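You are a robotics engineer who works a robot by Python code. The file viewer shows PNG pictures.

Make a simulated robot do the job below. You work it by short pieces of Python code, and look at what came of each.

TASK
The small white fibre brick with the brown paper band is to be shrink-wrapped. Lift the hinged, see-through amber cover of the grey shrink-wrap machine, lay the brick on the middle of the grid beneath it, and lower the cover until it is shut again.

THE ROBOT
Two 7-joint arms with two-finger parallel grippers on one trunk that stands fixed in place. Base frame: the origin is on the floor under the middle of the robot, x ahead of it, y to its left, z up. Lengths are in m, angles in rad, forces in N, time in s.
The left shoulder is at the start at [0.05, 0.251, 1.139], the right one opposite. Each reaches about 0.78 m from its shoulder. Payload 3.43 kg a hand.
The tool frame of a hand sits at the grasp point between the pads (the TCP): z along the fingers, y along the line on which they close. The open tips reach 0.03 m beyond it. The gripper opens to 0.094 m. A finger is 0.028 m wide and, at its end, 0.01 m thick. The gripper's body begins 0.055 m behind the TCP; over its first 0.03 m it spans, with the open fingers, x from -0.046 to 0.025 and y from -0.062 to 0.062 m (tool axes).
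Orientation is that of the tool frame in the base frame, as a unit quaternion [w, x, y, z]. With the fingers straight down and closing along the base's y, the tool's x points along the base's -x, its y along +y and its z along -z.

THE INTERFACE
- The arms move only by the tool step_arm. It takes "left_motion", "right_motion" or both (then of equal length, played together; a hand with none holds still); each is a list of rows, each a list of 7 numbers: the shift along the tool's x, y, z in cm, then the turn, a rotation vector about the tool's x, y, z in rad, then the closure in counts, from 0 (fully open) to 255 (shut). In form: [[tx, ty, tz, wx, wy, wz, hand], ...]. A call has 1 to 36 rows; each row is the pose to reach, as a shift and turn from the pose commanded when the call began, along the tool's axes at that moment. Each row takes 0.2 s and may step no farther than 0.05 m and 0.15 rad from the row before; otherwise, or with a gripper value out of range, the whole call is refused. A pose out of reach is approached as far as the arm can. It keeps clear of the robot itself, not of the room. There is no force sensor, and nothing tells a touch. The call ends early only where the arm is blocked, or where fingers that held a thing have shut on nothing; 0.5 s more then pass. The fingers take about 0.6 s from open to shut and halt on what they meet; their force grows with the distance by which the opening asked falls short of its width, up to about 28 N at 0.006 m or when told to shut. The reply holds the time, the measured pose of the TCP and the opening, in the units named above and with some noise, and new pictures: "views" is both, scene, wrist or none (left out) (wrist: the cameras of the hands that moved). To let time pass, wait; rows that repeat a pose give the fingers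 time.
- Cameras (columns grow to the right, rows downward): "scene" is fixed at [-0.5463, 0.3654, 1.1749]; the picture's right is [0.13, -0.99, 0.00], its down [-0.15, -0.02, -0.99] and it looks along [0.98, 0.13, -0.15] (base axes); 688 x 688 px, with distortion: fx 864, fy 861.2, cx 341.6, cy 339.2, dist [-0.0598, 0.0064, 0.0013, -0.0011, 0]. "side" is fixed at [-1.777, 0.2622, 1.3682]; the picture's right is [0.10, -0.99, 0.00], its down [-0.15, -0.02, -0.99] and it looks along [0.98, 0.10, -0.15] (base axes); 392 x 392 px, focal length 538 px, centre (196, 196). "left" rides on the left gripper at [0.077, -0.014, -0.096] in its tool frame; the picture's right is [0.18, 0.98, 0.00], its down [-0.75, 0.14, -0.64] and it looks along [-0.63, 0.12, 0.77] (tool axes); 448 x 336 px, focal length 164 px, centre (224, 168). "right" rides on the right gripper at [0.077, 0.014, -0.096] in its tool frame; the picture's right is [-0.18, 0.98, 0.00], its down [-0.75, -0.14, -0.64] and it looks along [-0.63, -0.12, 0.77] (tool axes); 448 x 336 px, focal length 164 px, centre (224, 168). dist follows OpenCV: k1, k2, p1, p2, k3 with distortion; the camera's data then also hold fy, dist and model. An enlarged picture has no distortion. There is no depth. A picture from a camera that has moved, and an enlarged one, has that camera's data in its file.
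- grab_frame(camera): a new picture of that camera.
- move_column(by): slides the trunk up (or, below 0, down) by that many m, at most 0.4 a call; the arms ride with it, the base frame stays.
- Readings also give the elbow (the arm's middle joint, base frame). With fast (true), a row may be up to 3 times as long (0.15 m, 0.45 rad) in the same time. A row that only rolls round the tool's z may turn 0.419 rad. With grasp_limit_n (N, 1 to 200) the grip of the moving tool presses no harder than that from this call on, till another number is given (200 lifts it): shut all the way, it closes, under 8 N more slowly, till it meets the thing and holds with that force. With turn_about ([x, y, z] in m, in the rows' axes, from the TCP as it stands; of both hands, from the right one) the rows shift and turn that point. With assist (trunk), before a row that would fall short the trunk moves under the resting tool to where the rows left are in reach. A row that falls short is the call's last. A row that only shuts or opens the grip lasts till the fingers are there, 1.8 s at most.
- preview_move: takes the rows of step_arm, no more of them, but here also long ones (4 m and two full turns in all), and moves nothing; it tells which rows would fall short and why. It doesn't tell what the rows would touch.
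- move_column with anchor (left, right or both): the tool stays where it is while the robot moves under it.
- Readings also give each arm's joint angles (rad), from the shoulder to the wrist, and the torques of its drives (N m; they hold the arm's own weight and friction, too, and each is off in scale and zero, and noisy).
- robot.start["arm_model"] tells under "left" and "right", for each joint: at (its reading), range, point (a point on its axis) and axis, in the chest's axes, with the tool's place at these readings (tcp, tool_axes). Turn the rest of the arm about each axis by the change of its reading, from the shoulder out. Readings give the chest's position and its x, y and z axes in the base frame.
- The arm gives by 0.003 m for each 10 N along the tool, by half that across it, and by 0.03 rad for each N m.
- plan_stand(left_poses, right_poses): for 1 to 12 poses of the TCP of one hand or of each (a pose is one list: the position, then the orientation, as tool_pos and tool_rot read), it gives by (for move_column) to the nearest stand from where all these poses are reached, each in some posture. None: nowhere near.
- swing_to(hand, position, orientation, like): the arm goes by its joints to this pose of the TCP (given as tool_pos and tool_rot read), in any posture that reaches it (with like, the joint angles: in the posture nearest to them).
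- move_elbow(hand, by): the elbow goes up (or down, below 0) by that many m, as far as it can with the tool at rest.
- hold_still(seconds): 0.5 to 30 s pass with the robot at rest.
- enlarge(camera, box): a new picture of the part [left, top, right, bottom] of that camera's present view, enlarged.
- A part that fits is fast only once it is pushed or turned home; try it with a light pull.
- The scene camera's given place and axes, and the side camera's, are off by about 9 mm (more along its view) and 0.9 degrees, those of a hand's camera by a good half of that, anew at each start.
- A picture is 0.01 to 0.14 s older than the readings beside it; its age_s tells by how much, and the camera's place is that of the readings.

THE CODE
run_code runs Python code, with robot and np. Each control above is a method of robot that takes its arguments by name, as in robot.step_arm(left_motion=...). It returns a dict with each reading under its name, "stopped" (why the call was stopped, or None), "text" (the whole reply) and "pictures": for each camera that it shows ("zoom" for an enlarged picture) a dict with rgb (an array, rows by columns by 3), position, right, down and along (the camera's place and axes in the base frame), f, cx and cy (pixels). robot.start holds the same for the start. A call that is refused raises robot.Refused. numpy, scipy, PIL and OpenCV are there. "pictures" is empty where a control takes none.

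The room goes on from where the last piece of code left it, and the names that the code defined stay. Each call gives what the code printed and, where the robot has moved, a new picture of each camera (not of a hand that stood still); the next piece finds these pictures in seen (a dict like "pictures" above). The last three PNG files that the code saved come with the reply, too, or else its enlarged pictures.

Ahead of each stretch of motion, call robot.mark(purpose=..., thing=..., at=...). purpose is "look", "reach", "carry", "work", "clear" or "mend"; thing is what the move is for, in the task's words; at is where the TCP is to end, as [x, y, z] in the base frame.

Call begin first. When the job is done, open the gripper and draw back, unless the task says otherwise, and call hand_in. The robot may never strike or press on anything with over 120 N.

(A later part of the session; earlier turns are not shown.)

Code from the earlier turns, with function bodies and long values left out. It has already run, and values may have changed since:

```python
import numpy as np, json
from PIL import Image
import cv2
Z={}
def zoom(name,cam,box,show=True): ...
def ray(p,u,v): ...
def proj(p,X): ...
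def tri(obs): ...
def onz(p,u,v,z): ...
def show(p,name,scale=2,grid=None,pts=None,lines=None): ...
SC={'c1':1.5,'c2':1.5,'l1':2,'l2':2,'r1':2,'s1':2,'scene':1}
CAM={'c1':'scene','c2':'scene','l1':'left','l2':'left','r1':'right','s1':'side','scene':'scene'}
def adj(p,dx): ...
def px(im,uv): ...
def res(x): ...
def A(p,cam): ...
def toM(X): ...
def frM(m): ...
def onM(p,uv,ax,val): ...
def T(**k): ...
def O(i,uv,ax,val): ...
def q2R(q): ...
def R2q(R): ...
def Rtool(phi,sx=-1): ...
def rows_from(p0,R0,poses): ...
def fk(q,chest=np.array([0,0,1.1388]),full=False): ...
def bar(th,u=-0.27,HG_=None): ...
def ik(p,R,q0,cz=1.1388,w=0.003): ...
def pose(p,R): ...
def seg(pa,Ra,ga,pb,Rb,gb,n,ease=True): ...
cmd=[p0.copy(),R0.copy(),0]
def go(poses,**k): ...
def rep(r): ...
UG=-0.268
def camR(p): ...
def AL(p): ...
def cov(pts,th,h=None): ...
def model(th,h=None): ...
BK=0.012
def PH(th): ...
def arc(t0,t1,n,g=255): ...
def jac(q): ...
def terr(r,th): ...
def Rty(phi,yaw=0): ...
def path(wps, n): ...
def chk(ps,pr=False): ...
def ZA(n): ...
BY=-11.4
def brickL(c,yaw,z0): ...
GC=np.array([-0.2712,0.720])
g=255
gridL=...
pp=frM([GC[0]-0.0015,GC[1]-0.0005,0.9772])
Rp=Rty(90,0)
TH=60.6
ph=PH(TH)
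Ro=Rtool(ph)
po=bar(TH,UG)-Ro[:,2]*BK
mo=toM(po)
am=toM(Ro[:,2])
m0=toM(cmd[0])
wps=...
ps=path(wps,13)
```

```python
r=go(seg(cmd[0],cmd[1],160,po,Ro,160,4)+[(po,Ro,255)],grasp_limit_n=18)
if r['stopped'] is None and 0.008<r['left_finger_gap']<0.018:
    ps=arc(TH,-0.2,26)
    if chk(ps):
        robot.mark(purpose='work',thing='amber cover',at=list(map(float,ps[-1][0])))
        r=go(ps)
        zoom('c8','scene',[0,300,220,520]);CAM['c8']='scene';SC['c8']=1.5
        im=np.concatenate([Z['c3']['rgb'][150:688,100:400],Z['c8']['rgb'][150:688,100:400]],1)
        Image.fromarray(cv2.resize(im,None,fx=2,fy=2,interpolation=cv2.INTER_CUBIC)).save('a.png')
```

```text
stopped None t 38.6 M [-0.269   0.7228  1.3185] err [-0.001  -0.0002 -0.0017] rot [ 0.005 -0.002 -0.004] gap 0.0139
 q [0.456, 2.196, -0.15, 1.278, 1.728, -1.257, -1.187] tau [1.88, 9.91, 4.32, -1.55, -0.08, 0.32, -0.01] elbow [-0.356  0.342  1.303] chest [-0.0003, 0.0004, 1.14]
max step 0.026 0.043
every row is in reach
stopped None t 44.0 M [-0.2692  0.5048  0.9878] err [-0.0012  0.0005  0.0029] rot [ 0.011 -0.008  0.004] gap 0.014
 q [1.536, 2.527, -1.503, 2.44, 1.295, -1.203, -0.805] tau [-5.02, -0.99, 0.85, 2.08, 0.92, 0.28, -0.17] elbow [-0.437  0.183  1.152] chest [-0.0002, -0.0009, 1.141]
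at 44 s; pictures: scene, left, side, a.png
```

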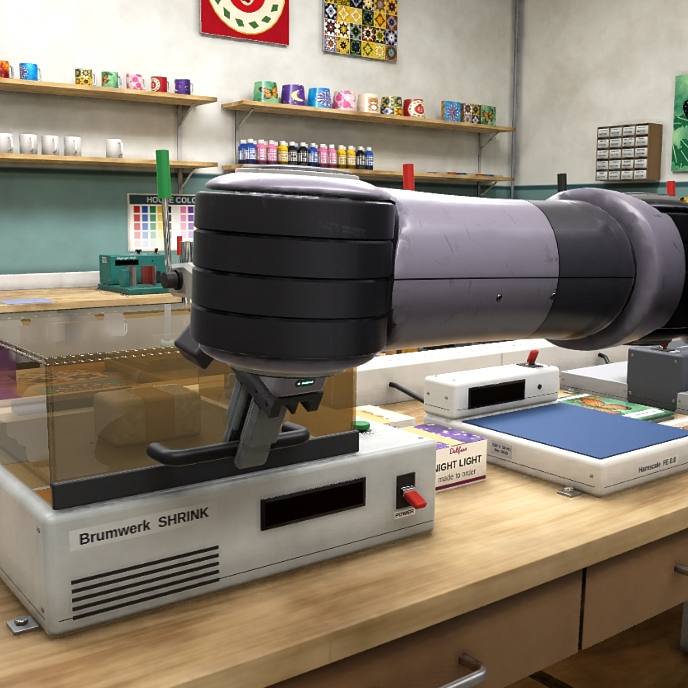

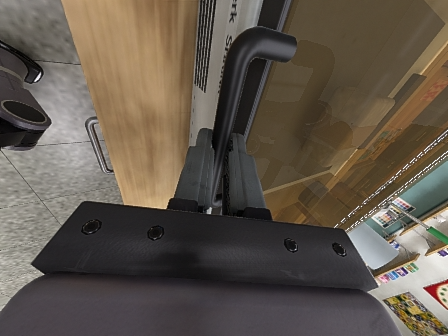

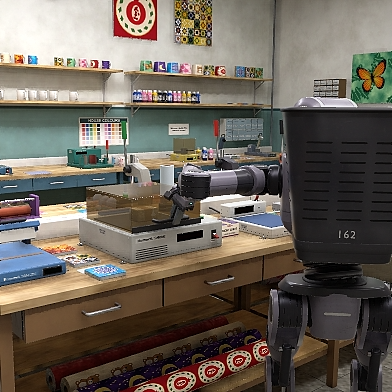

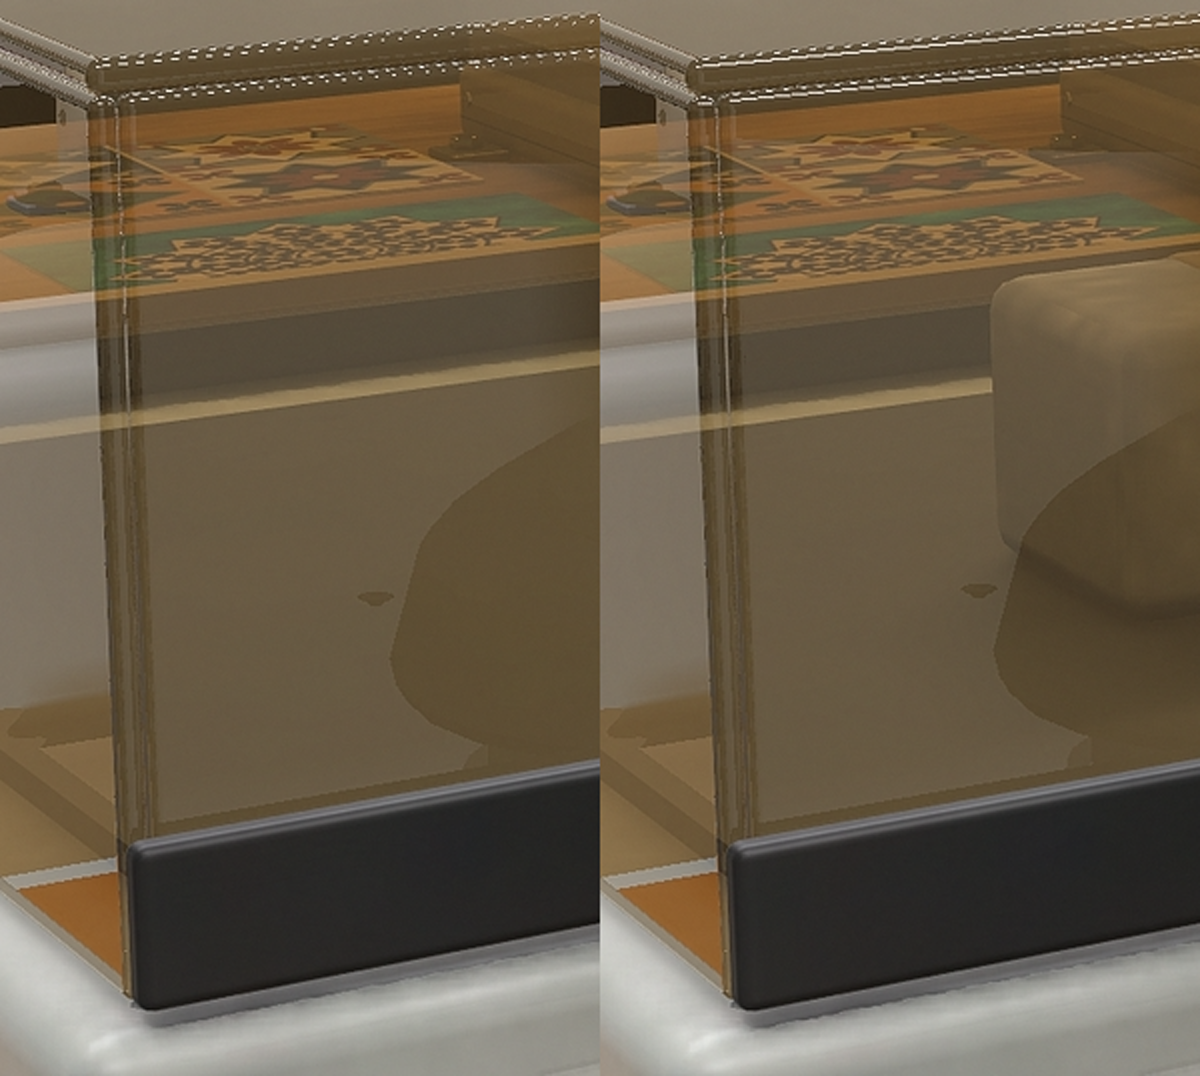

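```python
m0=toM(cmd[0]);am=toM(cmd[1][:,2])
wps=[[*m0,62,0,171],[*(m0-am*0.035),63,0,171],[-0.255,0.475,1.065,72,2,110],[-0.21,0.455,1.135,85,8,0]]
ps=[(cmd[0].copy(),cmd[1].copy(),171)]+path(wps,11)
if chk(ps,True):
    robot.mark(purpose='clear',thing='amber cover',at=list(map(float,ps[-1][0])))
    r=go(ps)
    zoom('c8','scene',[0,300,220,520])
    im=np.concatenate([Z['c3']['rgb'][150:688,100:400],Z['c8']['rgb'][150:688,100:400]],1)
    Image.fromarray(cv2.resize(im,None,fx=2,fy=2,interpolation=cv2.INTER_CUBIC)).save('a.png')
    zoom('c6','scene',[0,240,460,640]);show(ZA('c6'),'b',1.5,None,lines=brickL(GC,0,.943))
```

```text
max step 0.023 0.084
[[-0.268  0.504  0.985]
 [-0.268  0.502  0.988]
 [-0.268  0.496  0.999]
 [-0.268  0.488  1.014]
 [-0.266  0.483  1.034]
 [-0.259  0.477  1.055]
 [-0.25   0.472  1.076]
 [-0.24   0.466  1.096]
 [-0.229  0.462  1.112]
 [-0.219  0.458  1.125]
 [-0.212  0.456  1.132]
 [-0.21   0.455  1.135]]
every row is in reach
stopped None t 47.3 M [-0.2103  0.4532  1.1335] err [-0.0003 -0.0018 -0.0015] rot [ 0.001 -0.004  0.004] gap 0.0919
 q [1.129, 2.283, -0.614, 2.215, 2.107, -1.801, -0.506] tau [-1.26, 4.03, 4.35, -3.02, -0.03, 0.0, 0.01] elbow [-0.42   0.262  1.233] chest [0.001, -0.0003, 1.1395]
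at 47 s; pictures: scene, left, side, a.png, b.png
```

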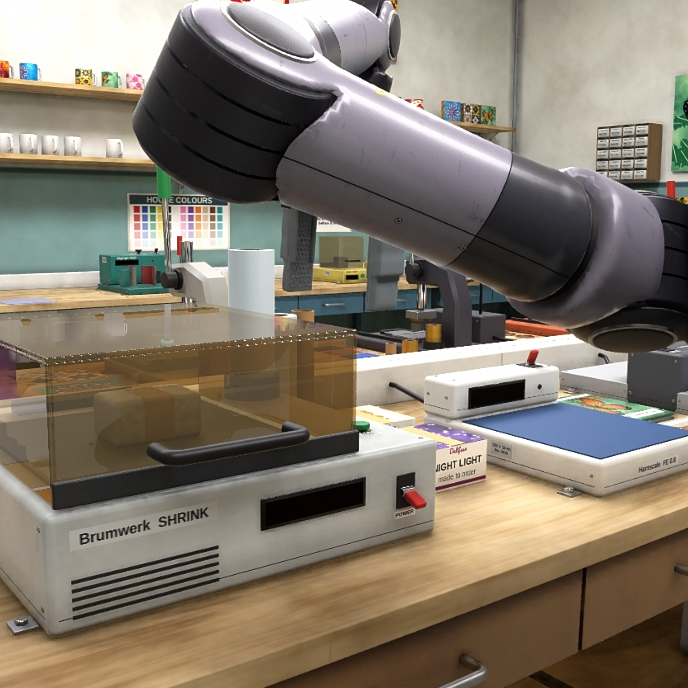

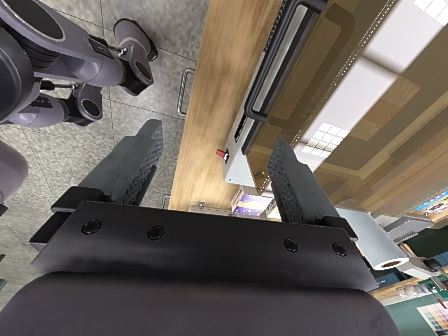

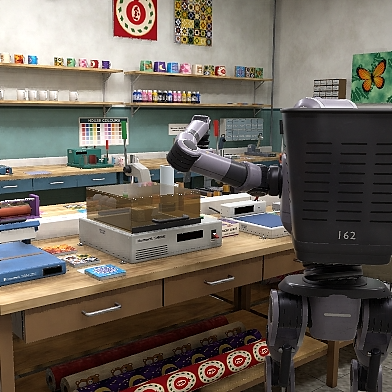

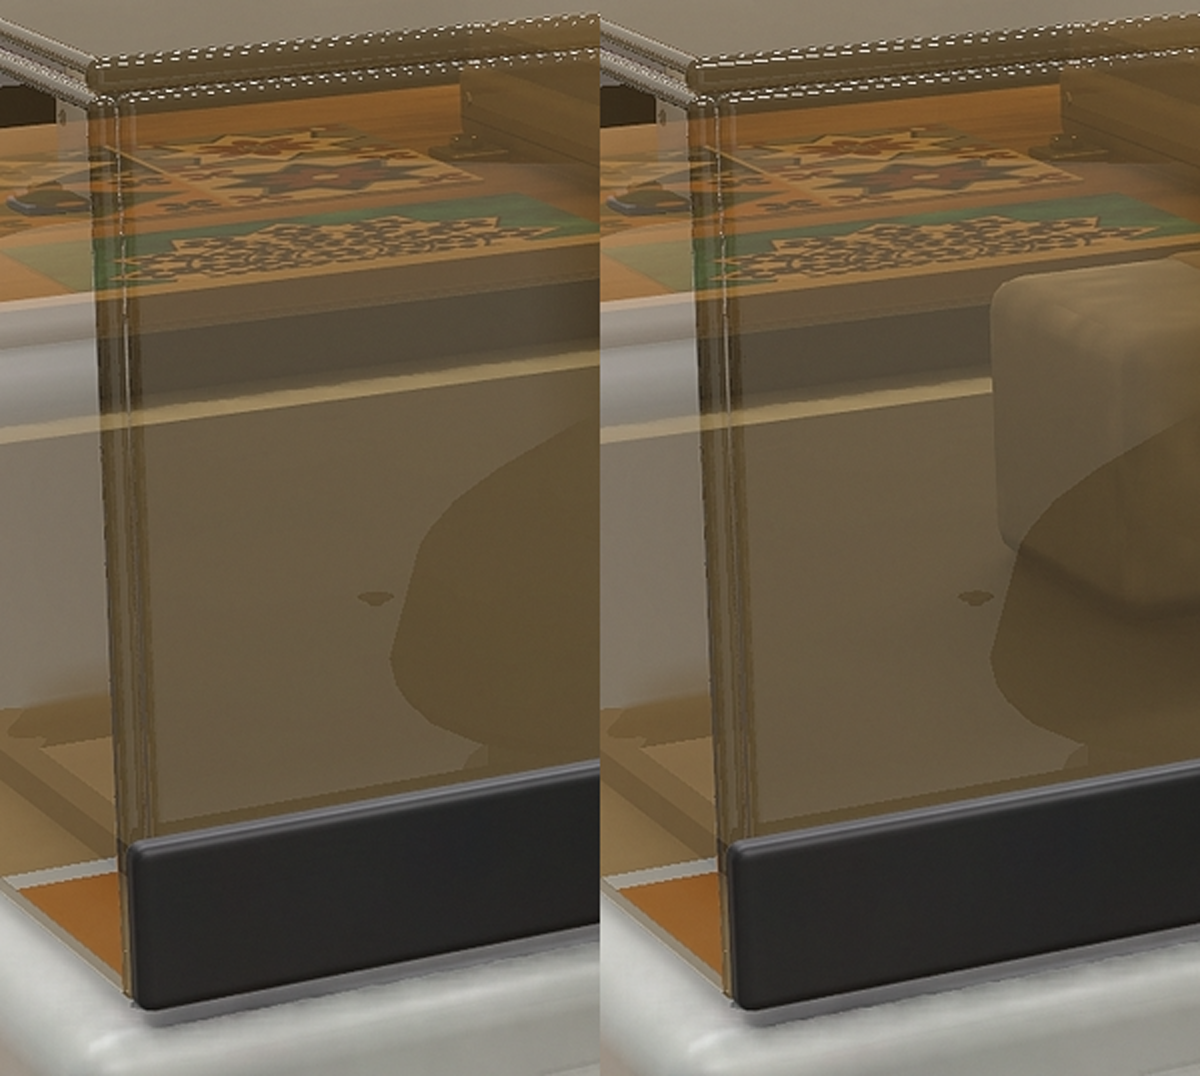

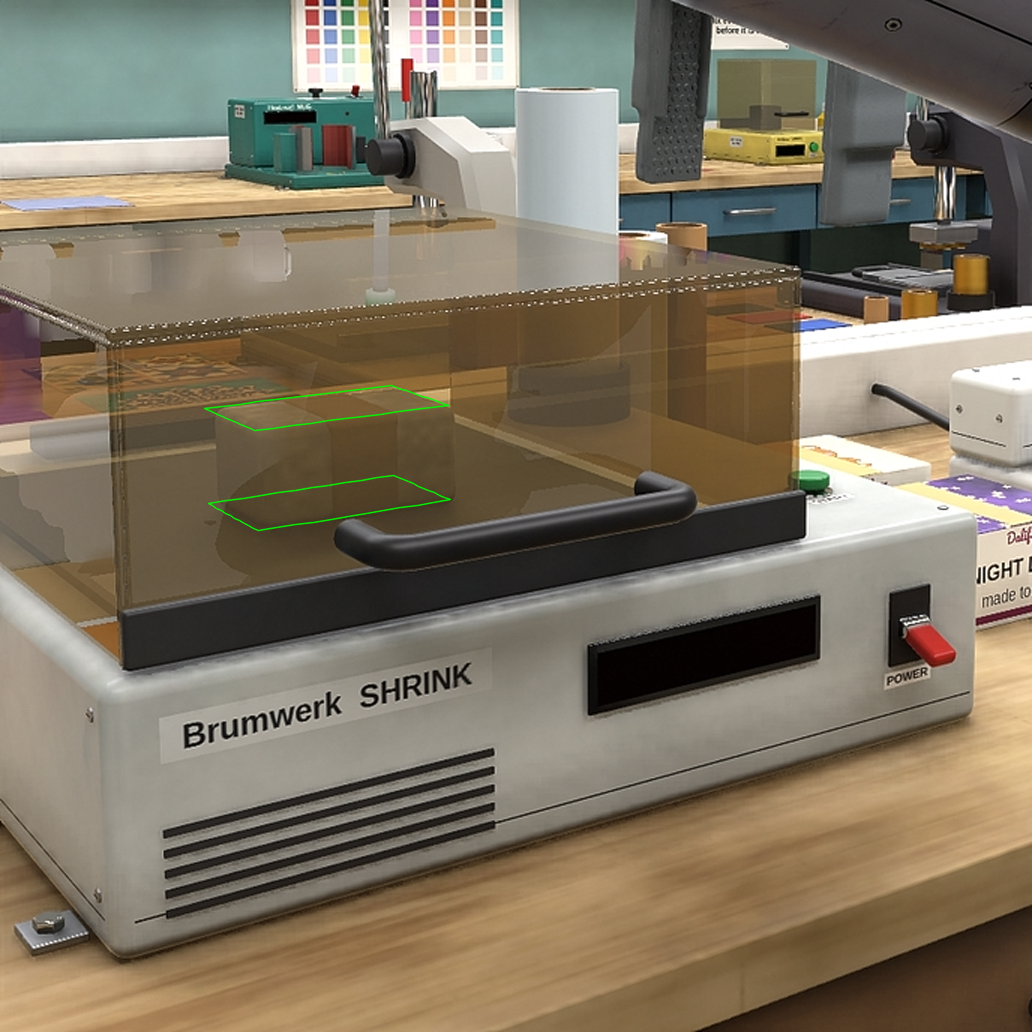

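Request:
hand_in()

```text
Handed in.
```

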